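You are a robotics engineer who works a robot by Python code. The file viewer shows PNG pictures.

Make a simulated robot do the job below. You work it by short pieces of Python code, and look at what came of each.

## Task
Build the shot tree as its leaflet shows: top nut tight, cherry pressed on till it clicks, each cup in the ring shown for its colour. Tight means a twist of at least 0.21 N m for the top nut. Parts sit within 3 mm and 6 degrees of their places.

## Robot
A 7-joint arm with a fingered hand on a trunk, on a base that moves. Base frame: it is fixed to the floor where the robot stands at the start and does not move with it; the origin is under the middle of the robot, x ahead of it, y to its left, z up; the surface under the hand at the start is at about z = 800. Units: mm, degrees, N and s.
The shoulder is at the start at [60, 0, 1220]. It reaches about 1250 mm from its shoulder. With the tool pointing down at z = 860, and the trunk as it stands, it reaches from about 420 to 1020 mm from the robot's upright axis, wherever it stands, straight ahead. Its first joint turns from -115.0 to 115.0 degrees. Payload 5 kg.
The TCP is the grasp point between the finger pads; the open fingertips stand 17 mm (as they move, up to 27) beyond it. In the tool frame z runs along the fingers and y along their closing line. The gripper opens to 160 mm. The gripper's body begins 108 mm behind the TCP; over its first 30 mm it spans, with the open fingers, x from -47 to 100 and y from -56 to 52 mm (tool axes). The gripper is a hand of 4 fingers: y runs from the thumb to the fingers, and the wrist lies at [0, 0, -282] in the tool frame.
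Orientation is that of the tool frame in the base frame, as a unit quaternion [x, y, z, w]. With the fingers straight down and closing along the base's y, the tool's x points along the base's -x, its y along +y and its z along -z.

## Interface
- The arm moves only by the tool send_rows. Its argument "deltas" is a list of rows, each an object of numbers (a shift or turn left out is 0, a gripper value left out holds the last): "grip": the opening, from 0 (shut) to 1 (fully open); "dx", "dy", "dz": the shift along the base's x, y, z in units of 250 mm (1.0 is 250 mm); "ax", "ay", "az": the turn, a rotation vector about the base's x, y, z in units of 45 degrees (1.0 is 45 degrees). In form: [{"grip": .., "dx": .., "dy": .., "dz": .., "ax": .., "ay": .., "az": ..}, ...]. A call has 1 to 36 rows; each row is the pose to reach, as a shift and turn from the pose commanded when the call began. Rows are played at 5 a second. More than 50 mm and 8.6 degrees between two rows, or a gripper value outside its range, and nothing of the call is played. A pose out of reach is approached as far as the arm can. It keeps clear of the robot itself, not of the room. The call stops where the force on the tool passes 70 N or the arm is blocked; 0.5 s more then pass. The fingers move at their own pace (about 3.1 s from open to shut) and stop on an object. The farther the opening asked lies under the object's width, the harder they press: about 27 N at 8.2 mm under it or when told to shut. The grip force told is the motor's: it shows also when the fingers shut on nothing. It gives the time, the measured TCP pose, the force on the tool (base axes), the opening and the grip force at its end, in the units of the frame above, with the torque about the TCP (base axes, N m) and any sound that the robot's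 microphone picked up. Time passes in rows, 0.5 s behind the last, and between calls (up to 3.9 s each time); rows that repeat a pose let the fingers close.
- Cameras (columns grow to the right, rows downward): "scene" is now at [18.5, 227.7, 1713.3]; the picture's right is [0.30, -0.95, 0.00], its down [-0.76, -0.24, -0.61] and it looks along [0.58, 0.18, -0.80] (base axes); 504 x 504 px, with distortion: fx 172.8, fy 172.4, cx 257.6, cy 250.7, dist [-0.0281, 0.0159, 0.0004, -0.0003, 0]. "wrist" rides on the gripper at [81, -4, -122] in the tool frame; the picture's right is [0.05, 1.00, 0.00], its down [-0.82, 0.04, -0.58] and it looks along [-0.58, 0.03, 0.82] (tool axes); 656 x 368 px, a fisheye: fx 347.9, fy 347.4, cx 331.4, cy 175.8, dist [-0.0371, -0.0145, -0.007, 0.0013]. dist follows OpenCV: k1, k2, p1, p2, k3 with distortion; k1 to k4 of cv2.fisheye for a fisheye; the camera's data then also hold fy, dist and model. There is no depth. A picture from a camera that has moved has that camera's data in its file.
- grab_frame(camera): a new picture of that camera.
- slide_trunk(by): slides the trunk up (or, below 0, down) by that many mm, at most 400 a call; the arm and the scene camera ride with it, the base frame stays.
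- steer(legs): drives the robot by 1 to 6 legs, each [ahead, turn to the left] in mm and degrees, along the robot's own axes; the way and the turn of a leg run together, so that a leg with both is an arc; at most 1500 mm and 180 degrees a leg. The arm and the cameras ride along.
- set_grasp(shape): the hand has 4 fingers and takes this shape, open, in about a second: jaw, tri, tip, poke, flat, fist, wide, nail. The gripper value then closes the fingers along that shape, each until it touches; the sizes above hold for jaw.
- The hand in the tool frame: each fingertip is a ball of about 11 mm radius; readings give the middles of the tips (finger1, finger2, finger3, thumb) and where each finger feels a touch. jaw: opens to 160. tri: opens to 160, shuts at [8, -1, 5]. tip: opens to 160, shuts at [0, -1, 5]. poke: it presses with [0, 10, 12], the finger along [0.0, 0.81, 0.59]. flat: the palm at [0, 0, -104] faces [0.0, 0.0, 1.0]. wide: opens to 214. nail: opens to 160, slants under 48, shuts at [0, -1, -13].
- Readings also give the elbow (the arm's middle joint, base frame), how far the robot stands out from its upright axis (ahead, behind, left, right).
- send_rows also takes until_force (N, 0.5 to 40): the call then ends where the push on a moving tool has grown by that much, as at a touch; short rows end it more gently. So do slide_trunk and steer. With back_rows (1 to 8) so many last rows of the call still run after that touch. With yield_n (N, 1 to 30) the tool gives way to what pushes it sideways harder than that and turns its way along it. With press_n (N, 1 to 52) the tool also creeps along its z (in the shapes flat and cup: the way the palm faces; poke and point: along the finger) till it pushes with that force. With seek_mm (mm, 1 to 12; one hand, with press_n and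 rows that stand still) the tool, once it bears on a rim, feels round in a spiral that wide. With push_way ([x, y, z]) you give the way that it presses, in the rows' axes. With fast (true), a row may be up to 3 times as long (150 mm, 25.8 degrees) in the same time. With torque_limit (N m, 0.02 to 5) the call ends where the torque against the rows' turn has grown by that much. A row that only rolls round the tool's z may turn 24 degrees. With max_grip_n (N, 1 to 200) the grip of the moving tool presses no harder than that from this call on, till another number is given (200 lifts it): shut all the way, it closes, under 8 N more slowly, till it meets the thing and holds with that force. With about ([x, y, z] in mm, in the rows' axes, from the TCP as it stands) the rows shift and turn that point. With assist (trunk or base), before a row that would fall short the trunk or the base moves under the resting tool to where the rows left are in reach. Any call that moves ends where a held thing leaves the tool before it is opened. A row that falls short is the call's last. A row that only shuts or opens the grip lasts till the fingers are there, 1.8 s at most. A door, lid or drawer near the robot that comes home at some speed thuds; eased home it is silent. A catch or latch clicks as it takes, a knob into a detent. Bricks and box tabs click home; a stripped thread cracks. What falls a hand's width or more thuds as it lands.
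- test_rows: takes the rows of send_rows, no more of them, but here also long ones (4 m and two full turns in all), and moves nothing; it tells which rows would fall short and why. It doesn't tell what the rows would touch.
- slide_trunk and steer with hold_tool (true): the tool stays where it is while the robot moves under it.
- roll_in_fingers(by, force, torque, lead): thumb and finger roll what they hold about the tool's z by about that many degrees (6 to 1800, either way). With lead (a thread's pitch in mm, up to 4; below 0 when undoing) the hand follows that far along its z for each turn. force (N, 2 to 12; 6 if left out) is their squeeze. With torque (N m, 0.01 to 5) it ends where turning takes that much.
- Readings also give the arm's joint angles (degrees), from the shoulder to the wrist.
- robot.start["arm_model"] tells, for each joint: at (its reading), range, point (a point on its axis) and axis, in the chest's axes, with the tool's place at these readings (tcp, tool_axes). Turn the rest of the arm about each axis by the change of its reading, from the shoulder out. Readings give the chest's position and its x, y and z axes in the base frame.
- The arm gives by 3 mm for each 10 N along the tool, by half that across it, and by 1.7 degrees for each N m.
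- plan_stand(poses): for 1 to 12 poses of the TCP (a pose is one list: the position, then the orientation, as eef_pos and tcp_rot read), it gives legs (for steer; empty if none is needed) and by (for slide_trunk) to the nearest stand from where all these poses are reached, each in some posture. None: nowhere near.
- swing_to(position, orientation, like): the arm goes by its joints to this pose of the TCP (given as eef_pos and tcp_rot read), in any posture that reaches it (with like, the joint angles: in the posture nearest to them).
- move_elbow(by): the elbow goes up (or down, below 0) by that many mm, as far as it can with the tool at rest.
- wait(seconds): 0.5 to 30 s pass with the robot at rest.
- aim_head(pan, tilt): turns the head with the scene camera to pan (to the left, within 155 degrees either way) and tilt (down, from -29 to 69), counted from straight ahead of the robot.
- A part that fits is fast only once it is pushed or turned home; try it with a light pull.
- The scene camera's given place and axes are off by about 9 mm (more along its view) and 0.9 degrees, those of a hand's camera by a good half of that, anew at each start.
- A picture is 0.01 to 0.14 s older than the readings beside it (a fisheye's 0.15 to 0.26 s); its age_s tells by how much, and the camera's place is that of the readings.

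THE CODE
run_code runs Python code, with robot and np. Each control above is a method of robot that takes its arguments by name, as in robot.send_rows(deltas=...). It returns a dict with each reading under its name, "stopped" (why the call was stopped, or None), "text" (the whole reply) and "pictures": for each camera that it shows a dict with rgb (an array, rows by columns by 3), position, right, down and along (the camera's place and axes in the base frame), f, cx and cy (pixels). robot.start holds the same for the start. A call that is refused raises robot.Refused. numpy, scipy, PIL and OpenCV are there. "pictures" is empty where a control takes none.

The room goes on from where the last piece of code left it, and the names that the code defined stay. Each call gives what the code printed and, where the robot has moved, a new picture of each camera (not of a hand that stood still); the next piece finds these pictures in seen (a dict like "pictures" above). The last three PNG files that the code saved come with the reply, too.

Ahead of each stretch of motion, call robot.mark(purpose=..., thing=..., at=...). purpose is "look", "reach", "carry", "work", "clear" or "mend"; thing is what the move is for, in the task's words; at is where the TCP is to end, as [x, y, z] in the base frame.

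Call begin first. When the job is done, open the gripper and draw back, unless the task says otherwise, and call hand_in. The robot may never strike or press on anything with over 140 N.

Request:
begin()

```text
The code runs in /workdir/runs/start0.
time: 0.0
eef_pos: [606.5, -199.8, 1125.2]
tcp_rot: [0.001, 1.0, 0.001, 0.001]
wrist_force: [-0.2, -0.2, 0.7]
wrist_torque: [-0.01, -0.02, 0.01]
gripper_width: 160.2
finger_force: 0.1
shape: jaw
fingertips: [[29.3, 90.0, 7.3], [-0.3, 89.9, 6.9], [-30.3, 91.1, 7.0], [0.2, -91.5, 4.0]]
joint angles: [42.7, 21.2, 27.2, 111.8, -12.5, 49.8, -98.9]
elbow: [233.7, -132.9, 1673.0]
trunk travel left (down, up): [-575.0, 415.0]
robot x, y, heading: [0.1, -0.8, 0.0]
stands out: [666.0, 310.0, 350.0, 350.0]
chest position: [-0.0, 0.4, 1219.3]
chest axes: [[1.0, 0.0, -0.0001], [0.0, 1.0, 0.0], [0.0001, 0.0, 1.0]]
head pan, tilt: [17.4, 52.7]
at 0 s; pictures: scene, wrist
```

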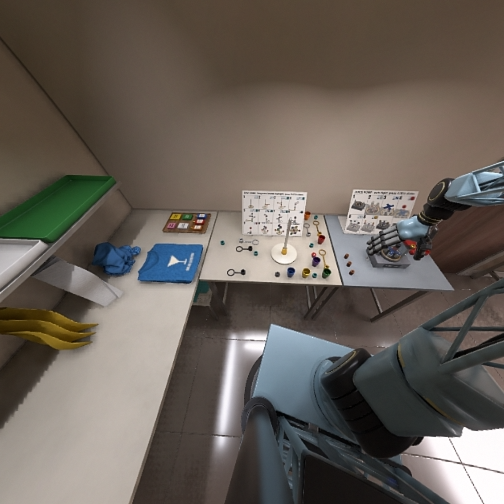

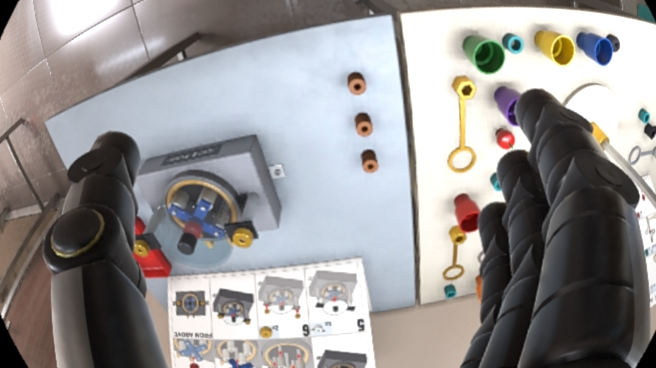

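```python
from PIL import Image
import cv2, os
print(os.getcwd(), os.listdir('.'))
s=robot.start
print(s.keys())
for k,v in s['pictures'].items():
    print(k,{a:b for a,b in v.items() if a!='rgb'})
print(s['arm_model'])
print(s['text'])
im=s['pictures']['scene']['rgb']
Image.fromarray(im[175:300,195:350]).resize((155*8,125*8),Image.LANCZOS).save('a.png')
im=s['pictures']['wrist']['rgb']
Image.fromarray(im).resize((656*2,368*2),Image.LANCZOS).save('b.png')
```

```text
/workdir/runs/start0 ['now.json', '.link', '.new', '.mark', '.shown', 'printed.txt', 'pics']
dict_keys(['stopped', 'text', 'time', 'eef_pos', 'tcp_rot', 'wrist_force', 'wrist_torque', 'gripper_width', 'finger_force', 'shape', 'fingertips', 'joint angles', 'elbow', 'trunk travel left (down, up)', 'robot x, y, heading', 'stands out', 'chest position', 'chest axes', 'head pan, tilt', 'pictures', 'arm_model'])
scene {'position': array([  18.5,  227.7, 1713.3]), 'right': array([ 0.2987, -0.9544,  0.    ]), 'down': array([-0.7596, -0.2377, -0.6055]), 'along': array([ 0.5778,  0.1809, -0.7959]), 'f': 172.8, 'cx': 257.6, 'cy': 250.7, 'fy': 172.4, 'dist': array([-0.0281,  0.0159,  0.0004, -0.0003,  0.    ]), 'model': 'radial', 'age_s': 0.019}
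wrist {'position': array([ 525. , -202.7, 1248.3]), 'right': array([-0.0516,  0.9987,  0.0011]), 'down': array([0.8151, 0.0415, 0.5778]), 'along': array([ 0.577 ,  0.0308, -0.8162]), 'f': 347.9, 'cx': 331.4, 'cy': 175.8, 'fy': 347.4, 'dist': array([-0.0371, -0.0145, -0.007 ,  0.0013]), 'model': 'fisheye', 'age_s': 0.185}
{'at': [42.65, 21.23, 27.24, 111.77, -12.46, 49.85, -98.91], 'range': [[-112.0, 112.0], [-18.0, 155.0], [-147.0, 147.0], [2.0, 147.0], [-164.0, 164.0], [-115.0, 115.0], [-172.0, 172.0]], 'point': [[59.9, 0.0, -99.9], [59.9, 0.0, 0.1], [99.8, -36.7, 139.7], [232.6, -132.2, 451.5], [369.4, -163.0, 388.7], [606.1, -199.9, 186.7], [606.1, -199.8, 116.7]], 'axis': [[0.0001, 0.0, -1.0], [0.6775, 0.7355, 0.0], [0.2663, -0.2453, 0.9321], [0.2886, 0.943, 0.1658], [0.7554, -0.1178, -0.6446], [0.1548, 0.9879, 0.0008], [0.0004, 0.0008, -1.0]], 'slides': [False, False, False, False, False, False, False], 'tcp': [606.2, -199.7, -95.0], 'tool_axes': [[-1.0, -0.0001, -0.0004], [-0.0001, 1.0, 0.0008], [0.0004, 0.0008, -1.0]]}
time: 0.0
eef_pos: [606.5, -199.8, 1125.2]
tcp_rot: [0.001, 1.0, 0.001, 0.001]
wrist_force: [-0.2, -0.2, 0.7]
wrist_torque: [-0.01, -0.02, 0.01]
gripper_width: 160.2
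finger_force: 0.1
shape: jaw
fingertips: [[29.3, 90.0, 7.3], [-0.3, 89.9, 6.9], [-30.3, 91.1, 7.0], [0.2, -91.5, 4.0]]
joint angles: [42.7, 21.2, 27.2, 111.8, -12.5, 49.8, -98.9]
elbow: [233.7, -132.9, 1673.0]
trunk travel left (down, up): [-575.0, 415.0]
robot x, y, heading: [0.1, -0.8, 0.0]
stands out: [666.0, 310.0, 350.0, 350.0]
chest position: [-0.0, 0.4, 1219.3]
chest axes: [[1.0, 0.0, -0.0001], [0.0, 1.0, 0.0], [0.0001, 0.0, 1.0]]
head pan, tilt: [17.4, 52.7]
at 0 s; pictures: a.png, b.png
```

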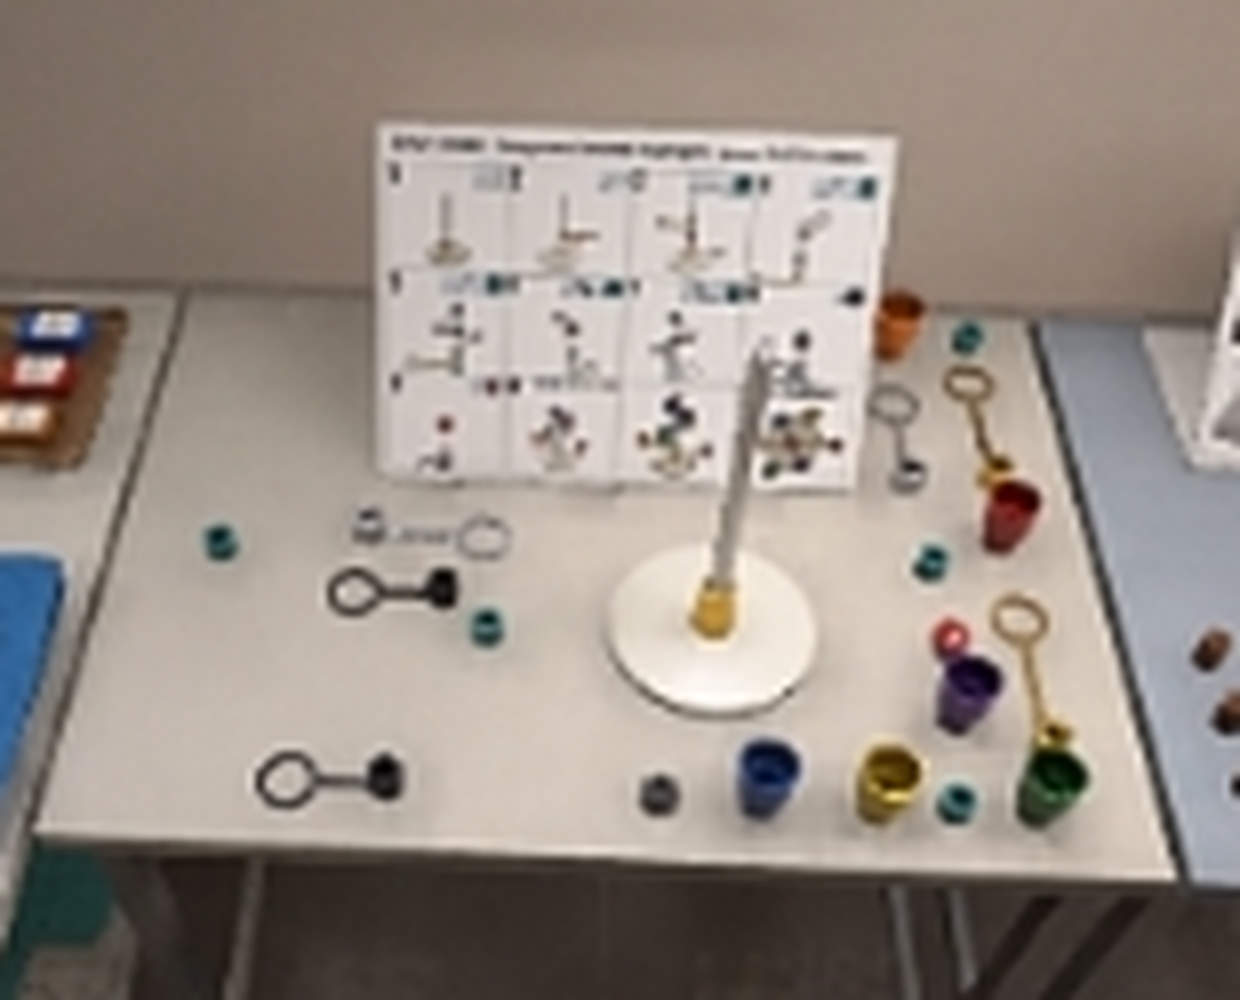

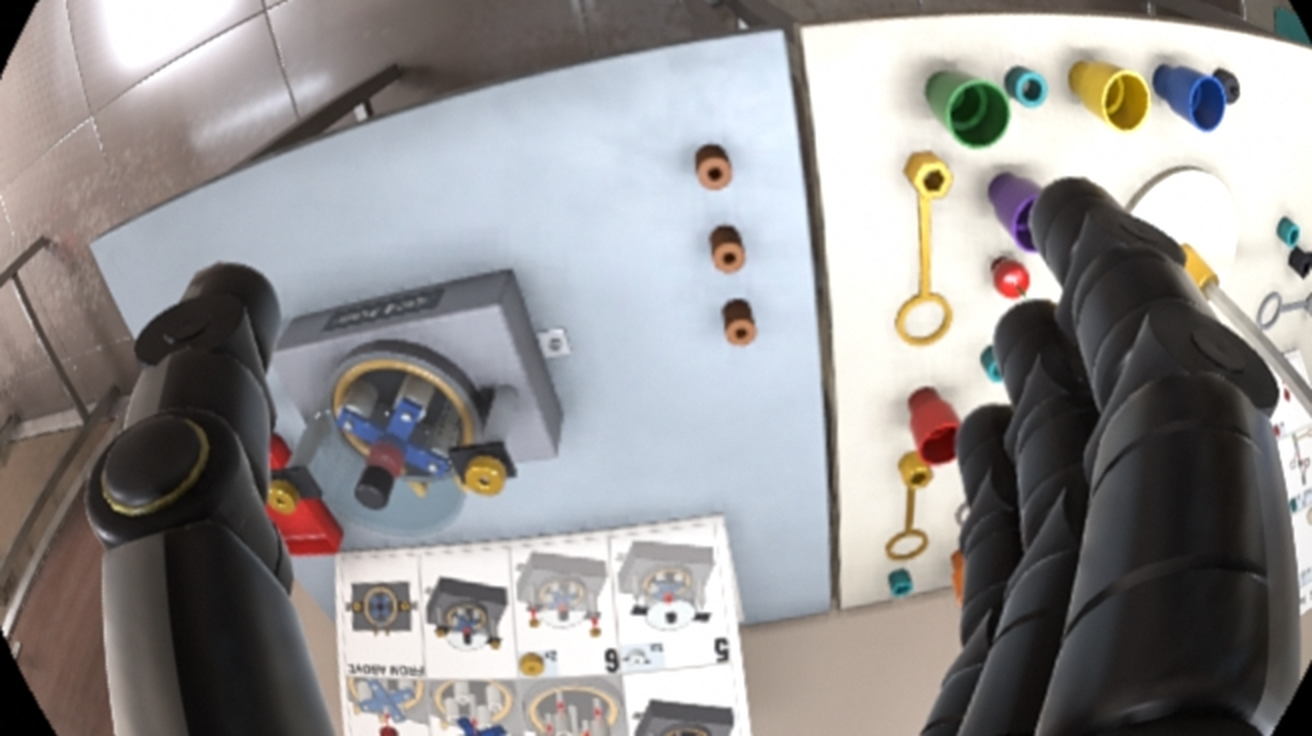

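```python
lib=r'''
import numpy as np, cv2
from PIL import Image, ImageDraw
from scipy.spatial.transform import Rotation as Rot, Slerp
np.set_printoptions(precision=1,suppress=True,linewidth=160)
def Kof(p): return np.array([[p['f'],0,p['cx']],[0,p['fy'],p['cy']],[0,0,1.]])
def Rof(p):
    R=np.array([p['right'],p['down'],p['along']],float).T
    U,S,V=np.linalg.svd(R); return U@V
def ray(p,uv):
    uv=np.array(uv,float).reshape(-1,1,2)
    if p['model']=='fisheye':
        n=cv2.fisheye.undistortPoints(uv,Kof(p),np.array(p['dist'],float)[:4])
    else:
        n=cv2.undistortPoints(uv,Kof(p),np.array(p['dist'],float))
    n=n.reshape(-1,2); d=np.c_[n,np.ones(len(n))]@Rof(p).T
    return d/np.linalg.norm(d,axis=1)[:,None]
def hit(p,uv,z):
    d=ray(p,uv); o=np.array(p['position'],float)
    t=(z-o[2])/d[:,2]; r=o+d*t[:,None]
    return r[0] if np.ndim(uv)==1 else r
def proj(p,X):
    X=np.array(X,float); one=X.ndim==1; X=X.reshape(-1,3)
    c=(X-p['position'])@Rof(p)
    if p['model']=='fisheye':
        r=np.hypot(c[:,0],c[:,1]); th=np.arctan2(r,c[:,2]); k=p['dist']
        td=th*(1+k[0]*th**2+k[1]*th**4+k[2]*th**6+k[3]*th**8)
        s=td/np.maximum(r,1e-9)
        uv=np.c_[p['f']*c[:,0]*s+p['cx'],p['fy']*c[:,1]*s+p['cy']]
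    else:
        uv=cv2.projectPoints(c,np.zeros(3),np.zeros(3),Kof(p),np.array(p['dist'],float))[0].reshape(-1,2)
    return uv[0] if one else uv
def tri(obs):
    A=np.zeros((3,3));b=np.zeros(3)
    for p,uv in obs:
        d=ray(p,uv)[0];M=np.eye(3)-np.outer(d,d);A+=M;b+=M@p['position']
    X=np.linalg.solve(A,b)
    return X,[np.round(proj(p,X)-uv,1) for p,uv in obs]
def crop(p,x0,y0,x1,y1,s,name,rot=False,grid=0):
    im=p['rgb'] if isinstance(p,dict) else p
    I=Image.fromarray(im[y0:y1,x0:x1]).resize(((x1-x0)*s,(y1-y0)*s),Image.BICUBIC)
    if grid:
        d=ImageDraw.Draw(I)
        for x in range((x0//grid+1)*grid,x1,grid):
            d.line([((x-x0+.5)*s,0),((x-x0+.5)*s,8)],fill=(255,0,0)); d.text(((x-x0+.5)*s+2,8),str(x),fill=(255,0,0))
        for y in range((y0//grid+1)*grid,y1,grid):
            d.line([(0,(y-y0+.5)*s),(8,(y-y0+.5)*s)],fill=(255,0,0)); d.text((10,(y-y0+.5)*s-5),str(y),fill=(255,0,0))
    if rot: I=I.rotate(180)
    I.save(name); return I
def plane_view(p,o,u,v,w,h,s):
    # rectified view of plane: origin o (top left), u right, v down, size w x h mm, s px/mm
    xs,ys=np.meshgrid((np.arange(int(w*s))+.5)/s,(np.arange(int(h*s))+.5)/s)
    X=np.array(o,float)+xs[...,None]*np.array(u,float)+ys[...,None]*np.array(v,float)
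    uv=proj(p,X.reshape(-1,3)).reshape(xs.shape+(2,)).astype(np.float32)
    return cv2.remap(p['rgb'],uv[...,0],uv[...,1],cv2.INTER_CUBIC)
def top(p,x0,x1,y0,y1,z,s,name=None,grid=20,marks=(),circles=()):
    # up = +x, left = +y
    im=plane_view(p,[x1,y1,z],[0,-1,0],[-1,0,0],y1-y0,x1-x0,s)
    I=Image.fromarray(im); d=ImageDraw.Draw(I)
    if grid:
        for y in range(int(np.ceil(y0/grid))*grid,int(y1)+1,grid):
            c=(y1-y)*s; d.line([(c,0),(c,8)],fill=(255,0,0)); d.text((c+2,8),str(y),fill=(255,0,0))
        for x in range(int(np.ceil(x0/grid))*grid,int(x1)+1,grid):
            c=(x1-x)*s; d.line([(0,c),(8,c)],fill=(255,0,0)); d.text((10,c-5),str(x),fill=(255,0,0))
        for y in range(int(np.ceil(y0/grid))*grid,int(y1)+1,grid):
            for x in range(int(np.ceil(x0/grid))*grid,int(x1)+1,grid):
                a,b=(y1-y)*s,(x1-x)*s; d.line([(a-2,b),(a+2,b)],fill=(255,0,0)); d.line([(a,b-2),(a,b+2)],fill=(255,0,0))
    for m in marks:
        a,b=(y1-m[1])*s,(x1-m[0])*s; d.line([(a-6,b),(a+6,b)],fill=(0,255,0)); d.line([(a,b-6),(a,b+6)],fill=(0,255,0))
    for m in circles:
        a,b=(y1-m[1])*s,(x1-m[0])*s; r=m[2]*s; d.ellipse([a-r,b-r,a+r,b+r],outline=(255,0,255))
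    if name: I.save(name)
    return I
'''
open('lib.py','w').write(lib); exec(lib)
S0=robot.start['pictures']['scene']; W0=robot.start['pictures']['wrist']
top(S0,400,1050,-150,650,800,1.5,'a.png',50)
top(W0,400,1050,-300,500,800,1.5,'b.png',50)
def sp(x,y): return [195+x/8-.5,175+y/8-.5]
for n,q in dict(lbl=(378,480),lbr=(855,492),base=(713,632)).items(): print(n,hit(S0,sp(*q),800))
```

```text
lbl [787.  587.1 800. ]
lbr [900.4 177.2 800. ]
base [710.5 265.3 800. ]
at 0 s; pictures: a.png, b.png
```

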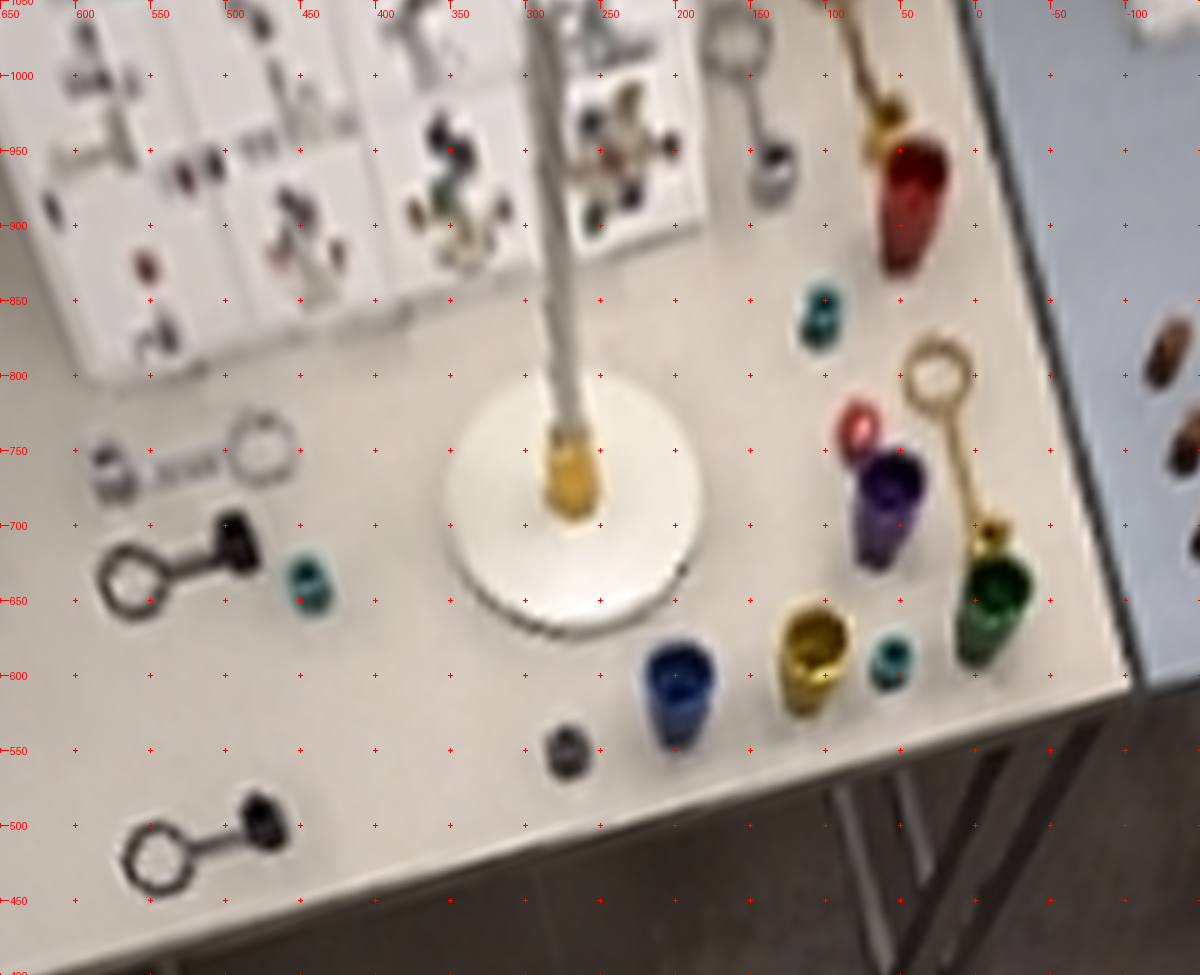

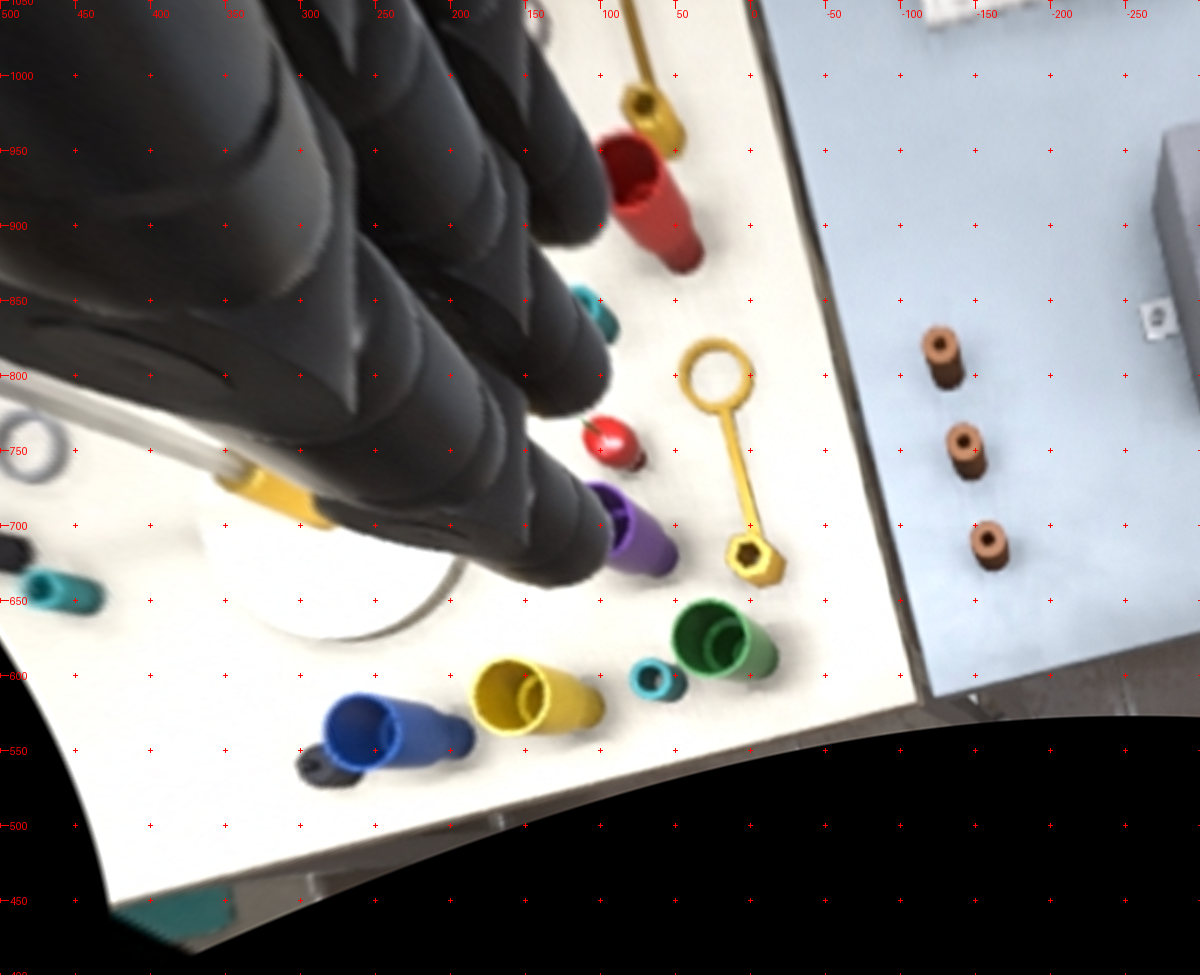

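```python
def vert(p,uv,xy):
    d=ray(p,uv)[0];o=p['position'];t=np.dot(np.array(xy)-o[:2],d[:2])/np.dot(d[:2],d[:2]);return o+t*d
print('post top',vert(S0,sp(762,348),[713,267]))
for n,q in dict(orange=(893,350),sp_far=(965,343),gold_s_hub=(993,478),gold_s_ring=(969,384),silv_hub=(905,483),silv_ring=(893,403),spl=(222,548),tfl=(35,835),tfr=(1175,878),tbl=(187,288),tbr=(1030,320)).items(): print(n,hit(S0,sp(*q),800))
print('leaflet top', vert(S0,sp(378,122),[787+70,587+20]),vert(S0,sp(897,135),[900+70,177+20]))
for z in (200,300,400): print(z,hit(S0,[271,324],z),hit(S0,[355,349],z),hit(S0,[253,395],z))
crop(S0,170,260,420,440,5,'a.png',grid=20)
top(S0,850,1250,-100,400,800,2,'b.png',50)
```

```text
post top [ 712.8  270.6 1105.7]
orange [1097.9  169.9  800. ]
sp_far [1129.5  103.8  800. ]
gold_s_hub [954.9  61.  800. ]
gold_s_ring [1072.    94.1  800. ]
silv_hub [924.8 136.  800. ]
silv_ring [1024.  160.  800.]
spl [672.6 687.4 800. ]
tfl [377.1 704.5 800. ]
tfr [ 592.7 -103.4  800. ]
tbl [977.  864.9 800. ]
tbr [1183.6   45.3  800. ]
leaflet top [ 863.6  591.6 1114.4] [ 970.2  218.3 1110.6]
200 [415.7 234.9 200. ] [ 428.6 -433.9  200. ] [-65.9 233.7 200. ]
300 [389.5 234.4 300. ] [ 401.5 -390.1  300. ] [-60.3 233.3 300. ]
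400 [363.2 233.9 400. ] [ 374.4 -346.4  400. ] [-54.7 232.9 400. ]
at 0 s; pictures: a.png, b.png
```

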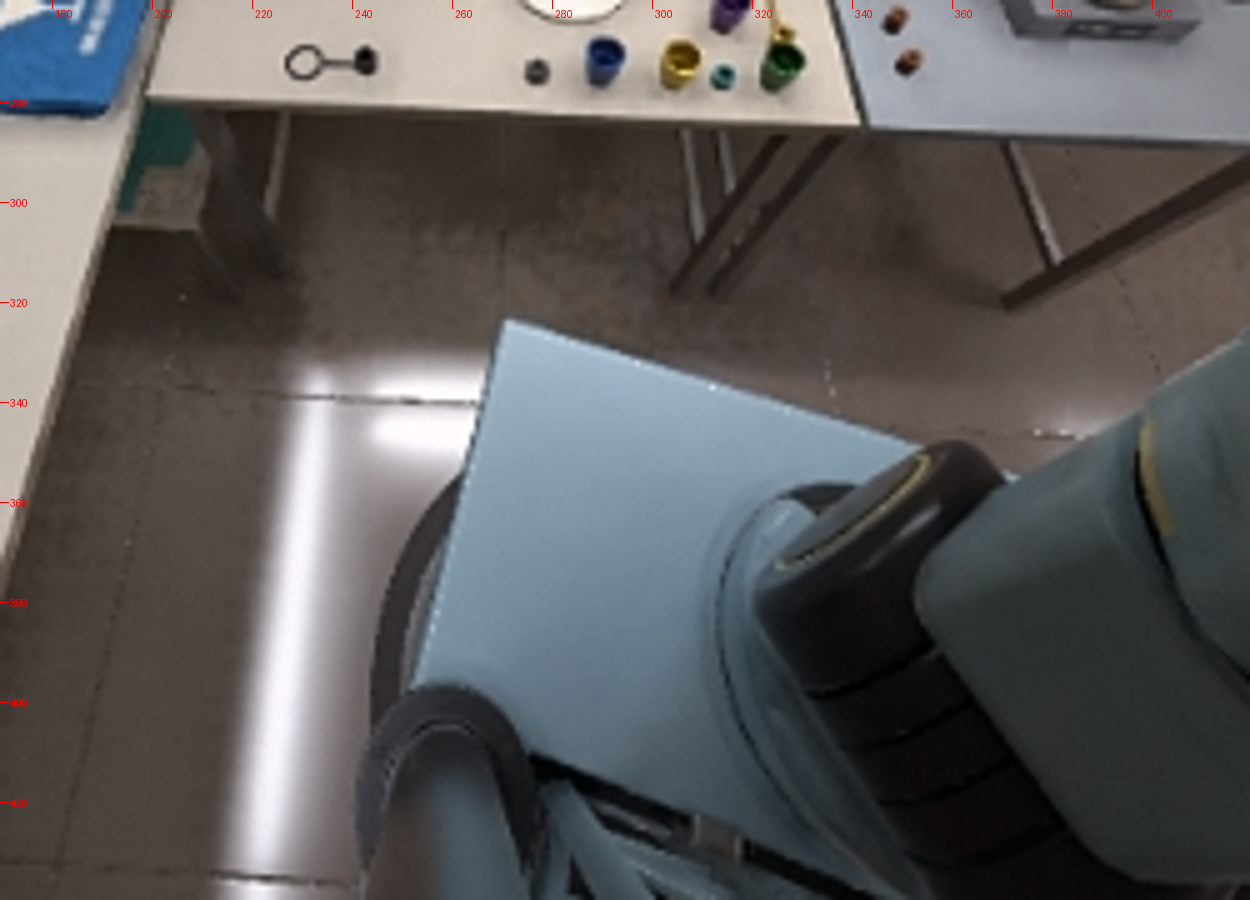

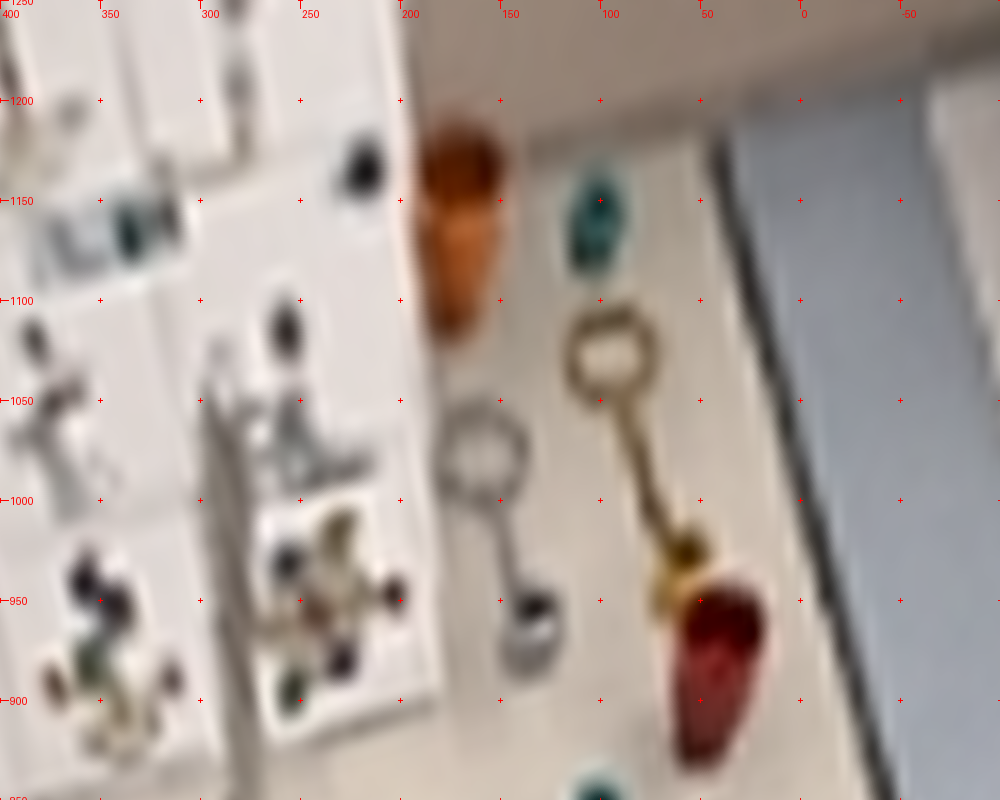

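```python
lib2=r'''
R0=np.diag([-1.,1,-1])
def ori(az,tilt,roll=0):
    return Rot.from_euler('z',az,degrees=True).as_matrix()@Rot.from_euler('y',-tilt,degrees=True).as_matrix()@R0@Rot.from_euler('z',roll,degrees=True).as_matrix()
def Rq(q): return Rot.from_quat(q).as_matrix()
def ang(A,B): return np.degrees(Rot.from_matrix(A@B.T).magnitude())
class St: pass
def rows_from(poses,p0=None,Rs=None):
    p0=C.p if p0 is None else p0; Rs=C.R if Rs is None else Rs
    out=[]
    for p,R,g in poses:
        d=(np.array(p)-p0)/250; a=np.degrees(Rot.from_matrix(R@Rs.T).as_rotvec())/45
        r=dict(dx=float(d[0]),dy=float(d[1]),dz=float(d[2]),ax=float(a[0]),ay=float(a[1]),az=float(a[2]))
        if g is not None: r['grip']=float(np.clip(g/160.,0,1))
        out.append(r)
    return out
def path(wps,v=42,w=7.0,blend=30,start=None,end_v=0.25,start_v=0.3):
    # wps: list of (pos,R or None,opening mm or None). dense polyline, corners rounded, eased ends
    p,R,g=start if start is not None else (C.p,C.R,C.g)
    P=[np.array(p,float)];Rs=[R];G=[g]
    for q,Q,h in wps:
        P.append(np.array(q,float));Rs.append(Rs[-1] if Q is None else Q);G.append(G[-1] if h is None else h)
    L=[max(np.linalg.norm(P[i+1]-P[i])/v,ang(Rs[i+1],Rs[i])/w,1e-3) for i in range(len(P)-1)]
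    T=np.r_[0,np.cumsum(L)];sl=Slerp(T,Rot.from_matrix(np.array(Rs)));P=np.array(P)
    def lin(t): return np.array([np.interp(t,T,P[:,k]) for k in range(3)])
    def pos(t):
        for i in range(1,len(T)-1):
            la=np.linalg.norm(P[i]-P[i-1]);lb=np.linalg.norm(P[i+1]-P[i])
            if la<1e-6 or lb<1e-6: continue
            b=min(blend,la*.45,lb*.45); ta=T[i]-L[i-1]*b/la; tb=T[i]+L[i]*b/lb
            if ta<t<tb and b>0:
                u=(t-ta)/(tb-ta); return (1-u)**2*lin(ta)+2*u*(1-u)*P[i]+u*u*lin(tb)
        return lin(t)
    tot=T[-1]
    for n in range(1,400):
        st=np.array([min(1,start_v+.35*i,end_v+.3*(n-1-i)) for i in range(n)])
        if st.sum()>=tot: break
    ts=np.minimum(np.cumsum(st)/st.sum()*tot,tot)
    out=[(pos(t),sl([t]).as_matrix()[0],float(np.interp(t,T,G))) for t in ts]
    return out
def show(r):
    p=np.array(r['eef_pos']);R=Rq(r['tcp_rot'])
    print('t',r['time'],'pos',p,'cmd',C.p,'dR %.2f'%ang(R,C.R),'F',r['wrist_force'],'T',r['wrist_torque'],'w',r['gripper_width'],'ff',r['finger_force'],'stopped',r['stopped'])
    known={'stopped','text','time','eef_pos','tcp_rot','wrist_force','wrist_torque','gripper_width','finger_force','shape','fingertips','joint angles','elbow','trunk travel left (down, up)','robot x, y, heading','stands out','chest position','chest axes','head pan, tilt','pictures','arm_model'}
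    print('  q',r.get('joint angles'),'tips',r.get('fingertips'))
    for l in r['text'].split('\n'):
        if l.split(':')[0] not in known: print('  >',l)
def send(poses,quiet=False,**kw):
    r=None
    for i in range(0,len(poses),36):
        ch=poses[i:i+36]
        r=robot.send_rows(deltas=rows_from(ch),**kw); C.r=r; LOG.append(r)
        if r['stopped'] or 'press_n' in kw or 'yield_n' in kw:
            C.p=np.array(r['eef_pos'],float);C.R=Rq(r['tcp_rot'])
            if ch[-1][2] is not None: C.g=ch[-1][2]
            if r['stopped']: break
        else:
            C.p=np.array(ch[-1][0],float);C.R=ch[-1][1]
            if ch[-1][2] is not None: C.g=ch[-1][2]
    if not quiet: show(r)
    return r
def test(poses):
    k=max(1,int(np.ceil(len(poses)/36)));ps=poses[::-1][::k][::-1]
    r=robot.test_rows(deltas=rows_from(ps)); print(r['text'] if isinstance(r,dict) else r)
def grab(cam='wrist'):
    r=robot.grab_frame(camera=cam); return r['pictures'][cam]
def grabn(cam='wrist',n=4):
    ps=[grab(cam) for i in range(n)]
    p=dict(ps[-1]); p['rgb']=np.round(np.mean([q['rgb'].astype(float) for q in ps],0)).astype(np.uint8)
    p['tcp']=np.array(C.r['eef_pos'],float); p['R']=Rq(C.r['tcp_rot'])
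    return p
'''
open('lib2.py','w').write(lib2); exec(lib2)
C=St(); C.p=np.array(robot.start['eef_pos'],float); C.R=Rq(robot.start['tcp_rot']); C.g=160.; C.r=robot.start; LOG=[]
W0=grabn(); S0=grabn('scene',8)
print((W0['position']-W0['tcp'])@W0['R'], np.round(W0['R'].T@Rof(W0),4).tolist())
robot.mark(purpose='look',thing='leaflet of the shot tree',at=[700,130,1130])
r=robot.set_grasp(shape='tip'); C.r=r; show(r)
```

```text
[  81.2   -2.8 -123.3] [[0.0536, -0.8162, -0.5753], [0.9986, 0.0443, 0.0303], [0.0008, -0.5761, 0.8174]]
t 0.9 pos [ 606.6 -199.8 1125.3] cmd [ 606.5 -199.8 1125.2] dR 0.11 F [0.8, -0.4, 0.8] T [0.0, 0.02, -0.01] w 160.2 ff 0.0 stopped None
  q [42.7, 21.2, 27.2, 111.8, -12.4, 49.8, -98.9] tips [[30.0, 123.2, -13.9], [-0.3, 89.9, 6.9], [-29.6, 123.0, -13.6], [-0.5, -93.7, 3.7]]
at 1 s; pictures: scene, wrist
```

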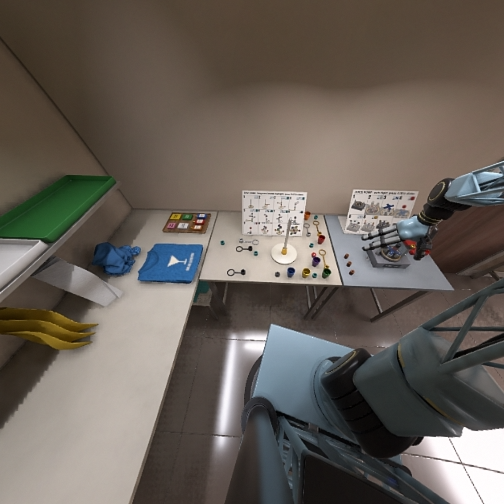

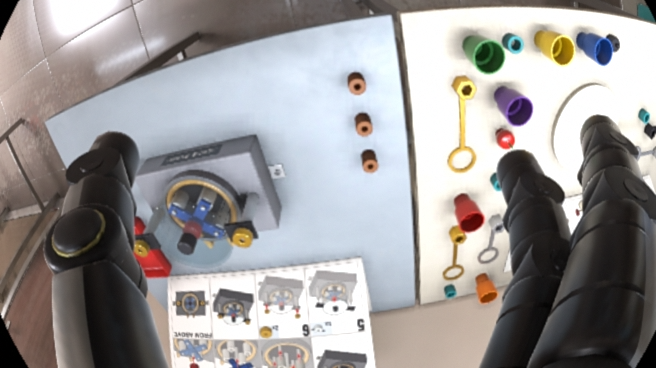

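```python
W0b=grabn()
pa=path([([640,60,1100],ori(15,8),None)])
pb=path([([620,300,1065],ori(19,33),None)],start=pa[-1])
test(pa+pb)
robot.mark(purpose='look',thing='leaflet of the shot tree and the parts',at=[620,300,1065])
r=send(pa); W1=grabn()
r=send(pb); W2=grabn(n=6)
crop(W1,0,0,656,368,2,'a.png',rot=True)
crop(W2,120,0,540,368,3,'b.png',rot=True)
```

```text
every row is in reach
fingertips at the last pose, as now bent (base frame): [[549.0, 406.0, 1060.0], [594.0, 386.0, 1059.0], [596.0, 422.0, 1092.0], [652.0, 213.0, 1061.0]]
t 3.2 pos [ 639.4   59.6 1099.3] cmd [ 640.   60. 1100.] dR 0.37 F [-0.4, -1.2, 1.2] T [0.02, 0.0, 0.0] w 160.2 ff 0.0 stopped None
  q [22.9, 20.6, 33.2, 118.5, -16.9, 37.2, -84.5] tips [[29.9, 124.7, -14.3], [0.7, 90.2, 5.7], [-30.7, 124.3, -15.4], [-0.5, -93.7, 3.7]]
  > joints allow a turn about the tool's z of: [330.0, -130.0]
t 5.9 pos [ 620.   303.2 1063.1] cmd [ 620.  300. 1065.] dR 0.32 F [-0.2, 0.5, 0.3] T [-0.04, -0.01, -0.03] w 160.2 ff 0.1 stopped None
  q [-29.5, 20.2, 2.2, 129.0, -102.2, 7.8, 22.3] tips [[29.9, 124.7, -14.3], [0.7, 90.2, 5.7], [-30.7, 124.3, -15.4], [-0.5, -93.7, 3.7]]
  > joints allow a turn about the tool's z of: [160.0, -260.0]
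at 6 s; pictures: scene, wrist, a.png, b.png
```

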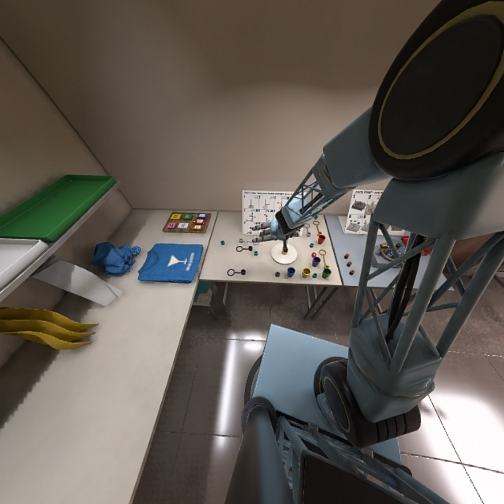

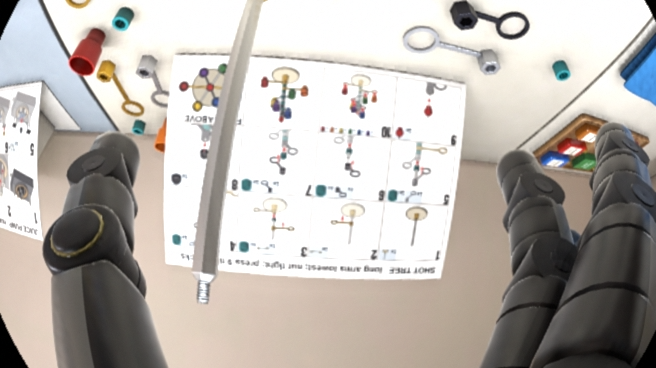

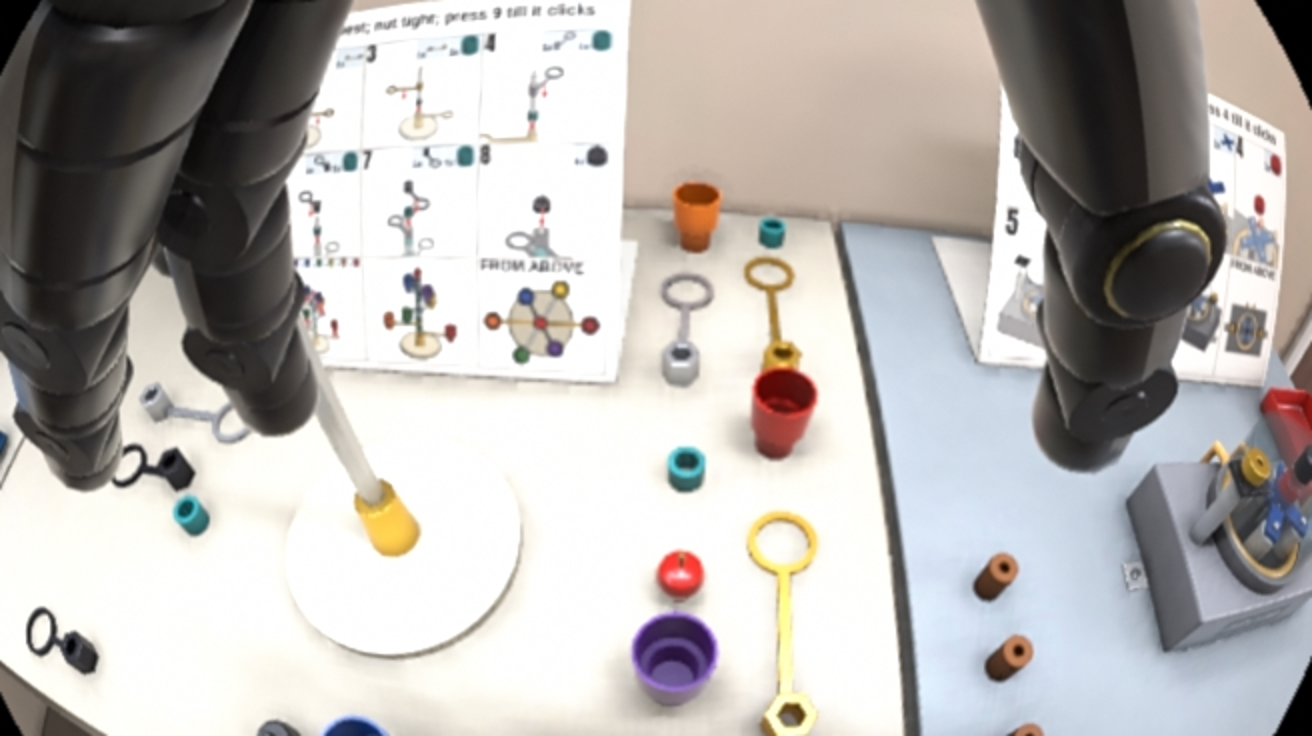

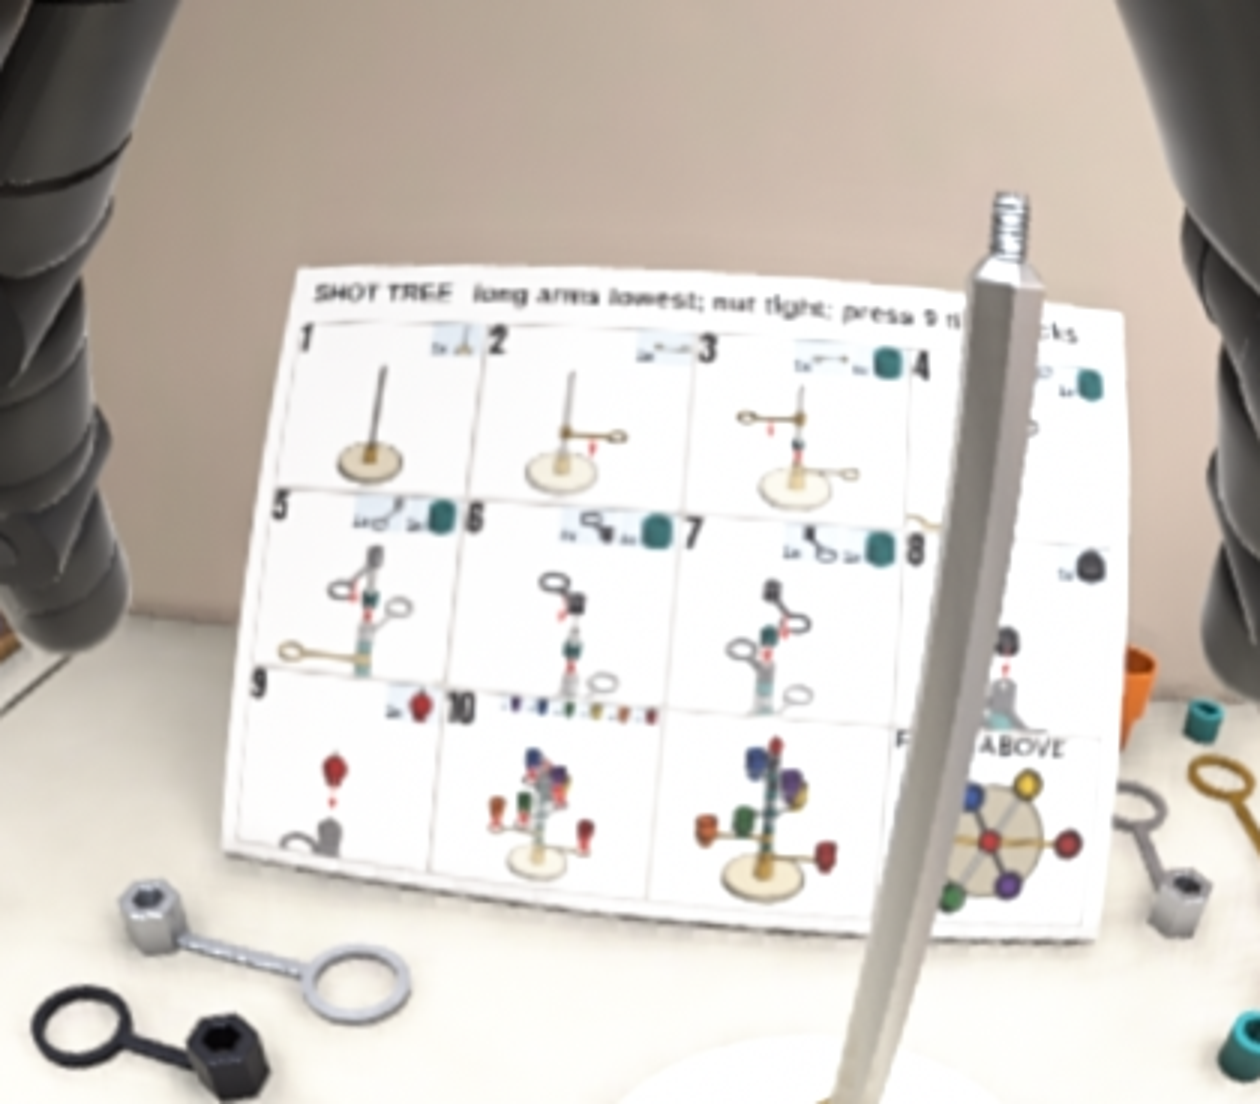

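```python
def w1(x,y): return [655.5-x/2,367.5-y/2]
def w2(x,y): return [539.5-x/3,367.5-y/3]
BR,e=tri([(W1,w1(615,381)),(W2,w2(1096,941))]);print(BR,e)
BL=hit(W2,w2(221,853),BR[2]);print(BL)
u=(BR-BL)/np.linalg.norm(BR-BL);n=np.array([-u[1],u[0],0])
# top-left: ray in plane perpendicular to u through BL
d=ray(W2,w2(298,267))[0];d2=ray(W2,w2(1123,311))[0];o=W2['position']
best=None
for lean in np.arange(0,35,.25):
    up=np.array([0,0,1])*np.cos(np.radians(lean))+n*np.sin(np.radians(lean));N=np.cross(u,up)
    TL=o+d*np.dot(BL-o,N)/np.dot(d,N);TR=o+d2*np.dot(BL-o,N)/np.dot(d2,N)
    e=abs(np.linalg.norm(TR-TL)-np.linalg.norm(BR-BL))
    if best is None or e<best[0]: best=(e,lean,TL,TR,up)
print(best); _,lean,TL,TR,up=best
Wd=np.linalg.norm(BR-BL);H=np.dot(TL-BL,up);print(Wd,H,np.degrees(np.arctan2(n[1],n[0])))
Image.fromarray(plane_view(W2,BL+up*H,u,-up,Wd,H,3.4)).save('a.png')
Image.fromarray(plane_view(W1,BL+up*H+u*Wd*.4,u,-up,Wd*.62,H,4)).save('b.png')
Image.fromarray(plane_view(W2,BL+up*H*.36+u*Wd*.25,u,-up,Wd*.75,H*.36,5)).save('c.png')
```

```text
[884.7 165.7 819.8] [array([-0.4, -2.5]), array([0.4, 2.7])]
[779.3 567.2 819.8]
(np.float64(0.0027318344103832715), np.float64(28.5), array([ 916.4,  600.2, 1079.4]), array([1023.5,  199.1, 1082.6]), array([0.5, 0.1, 0.9]))
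415.1464298195262 295.4271687036274 14.712693032548392
at 6 s; pictures: a.png, b.png, c.png
```

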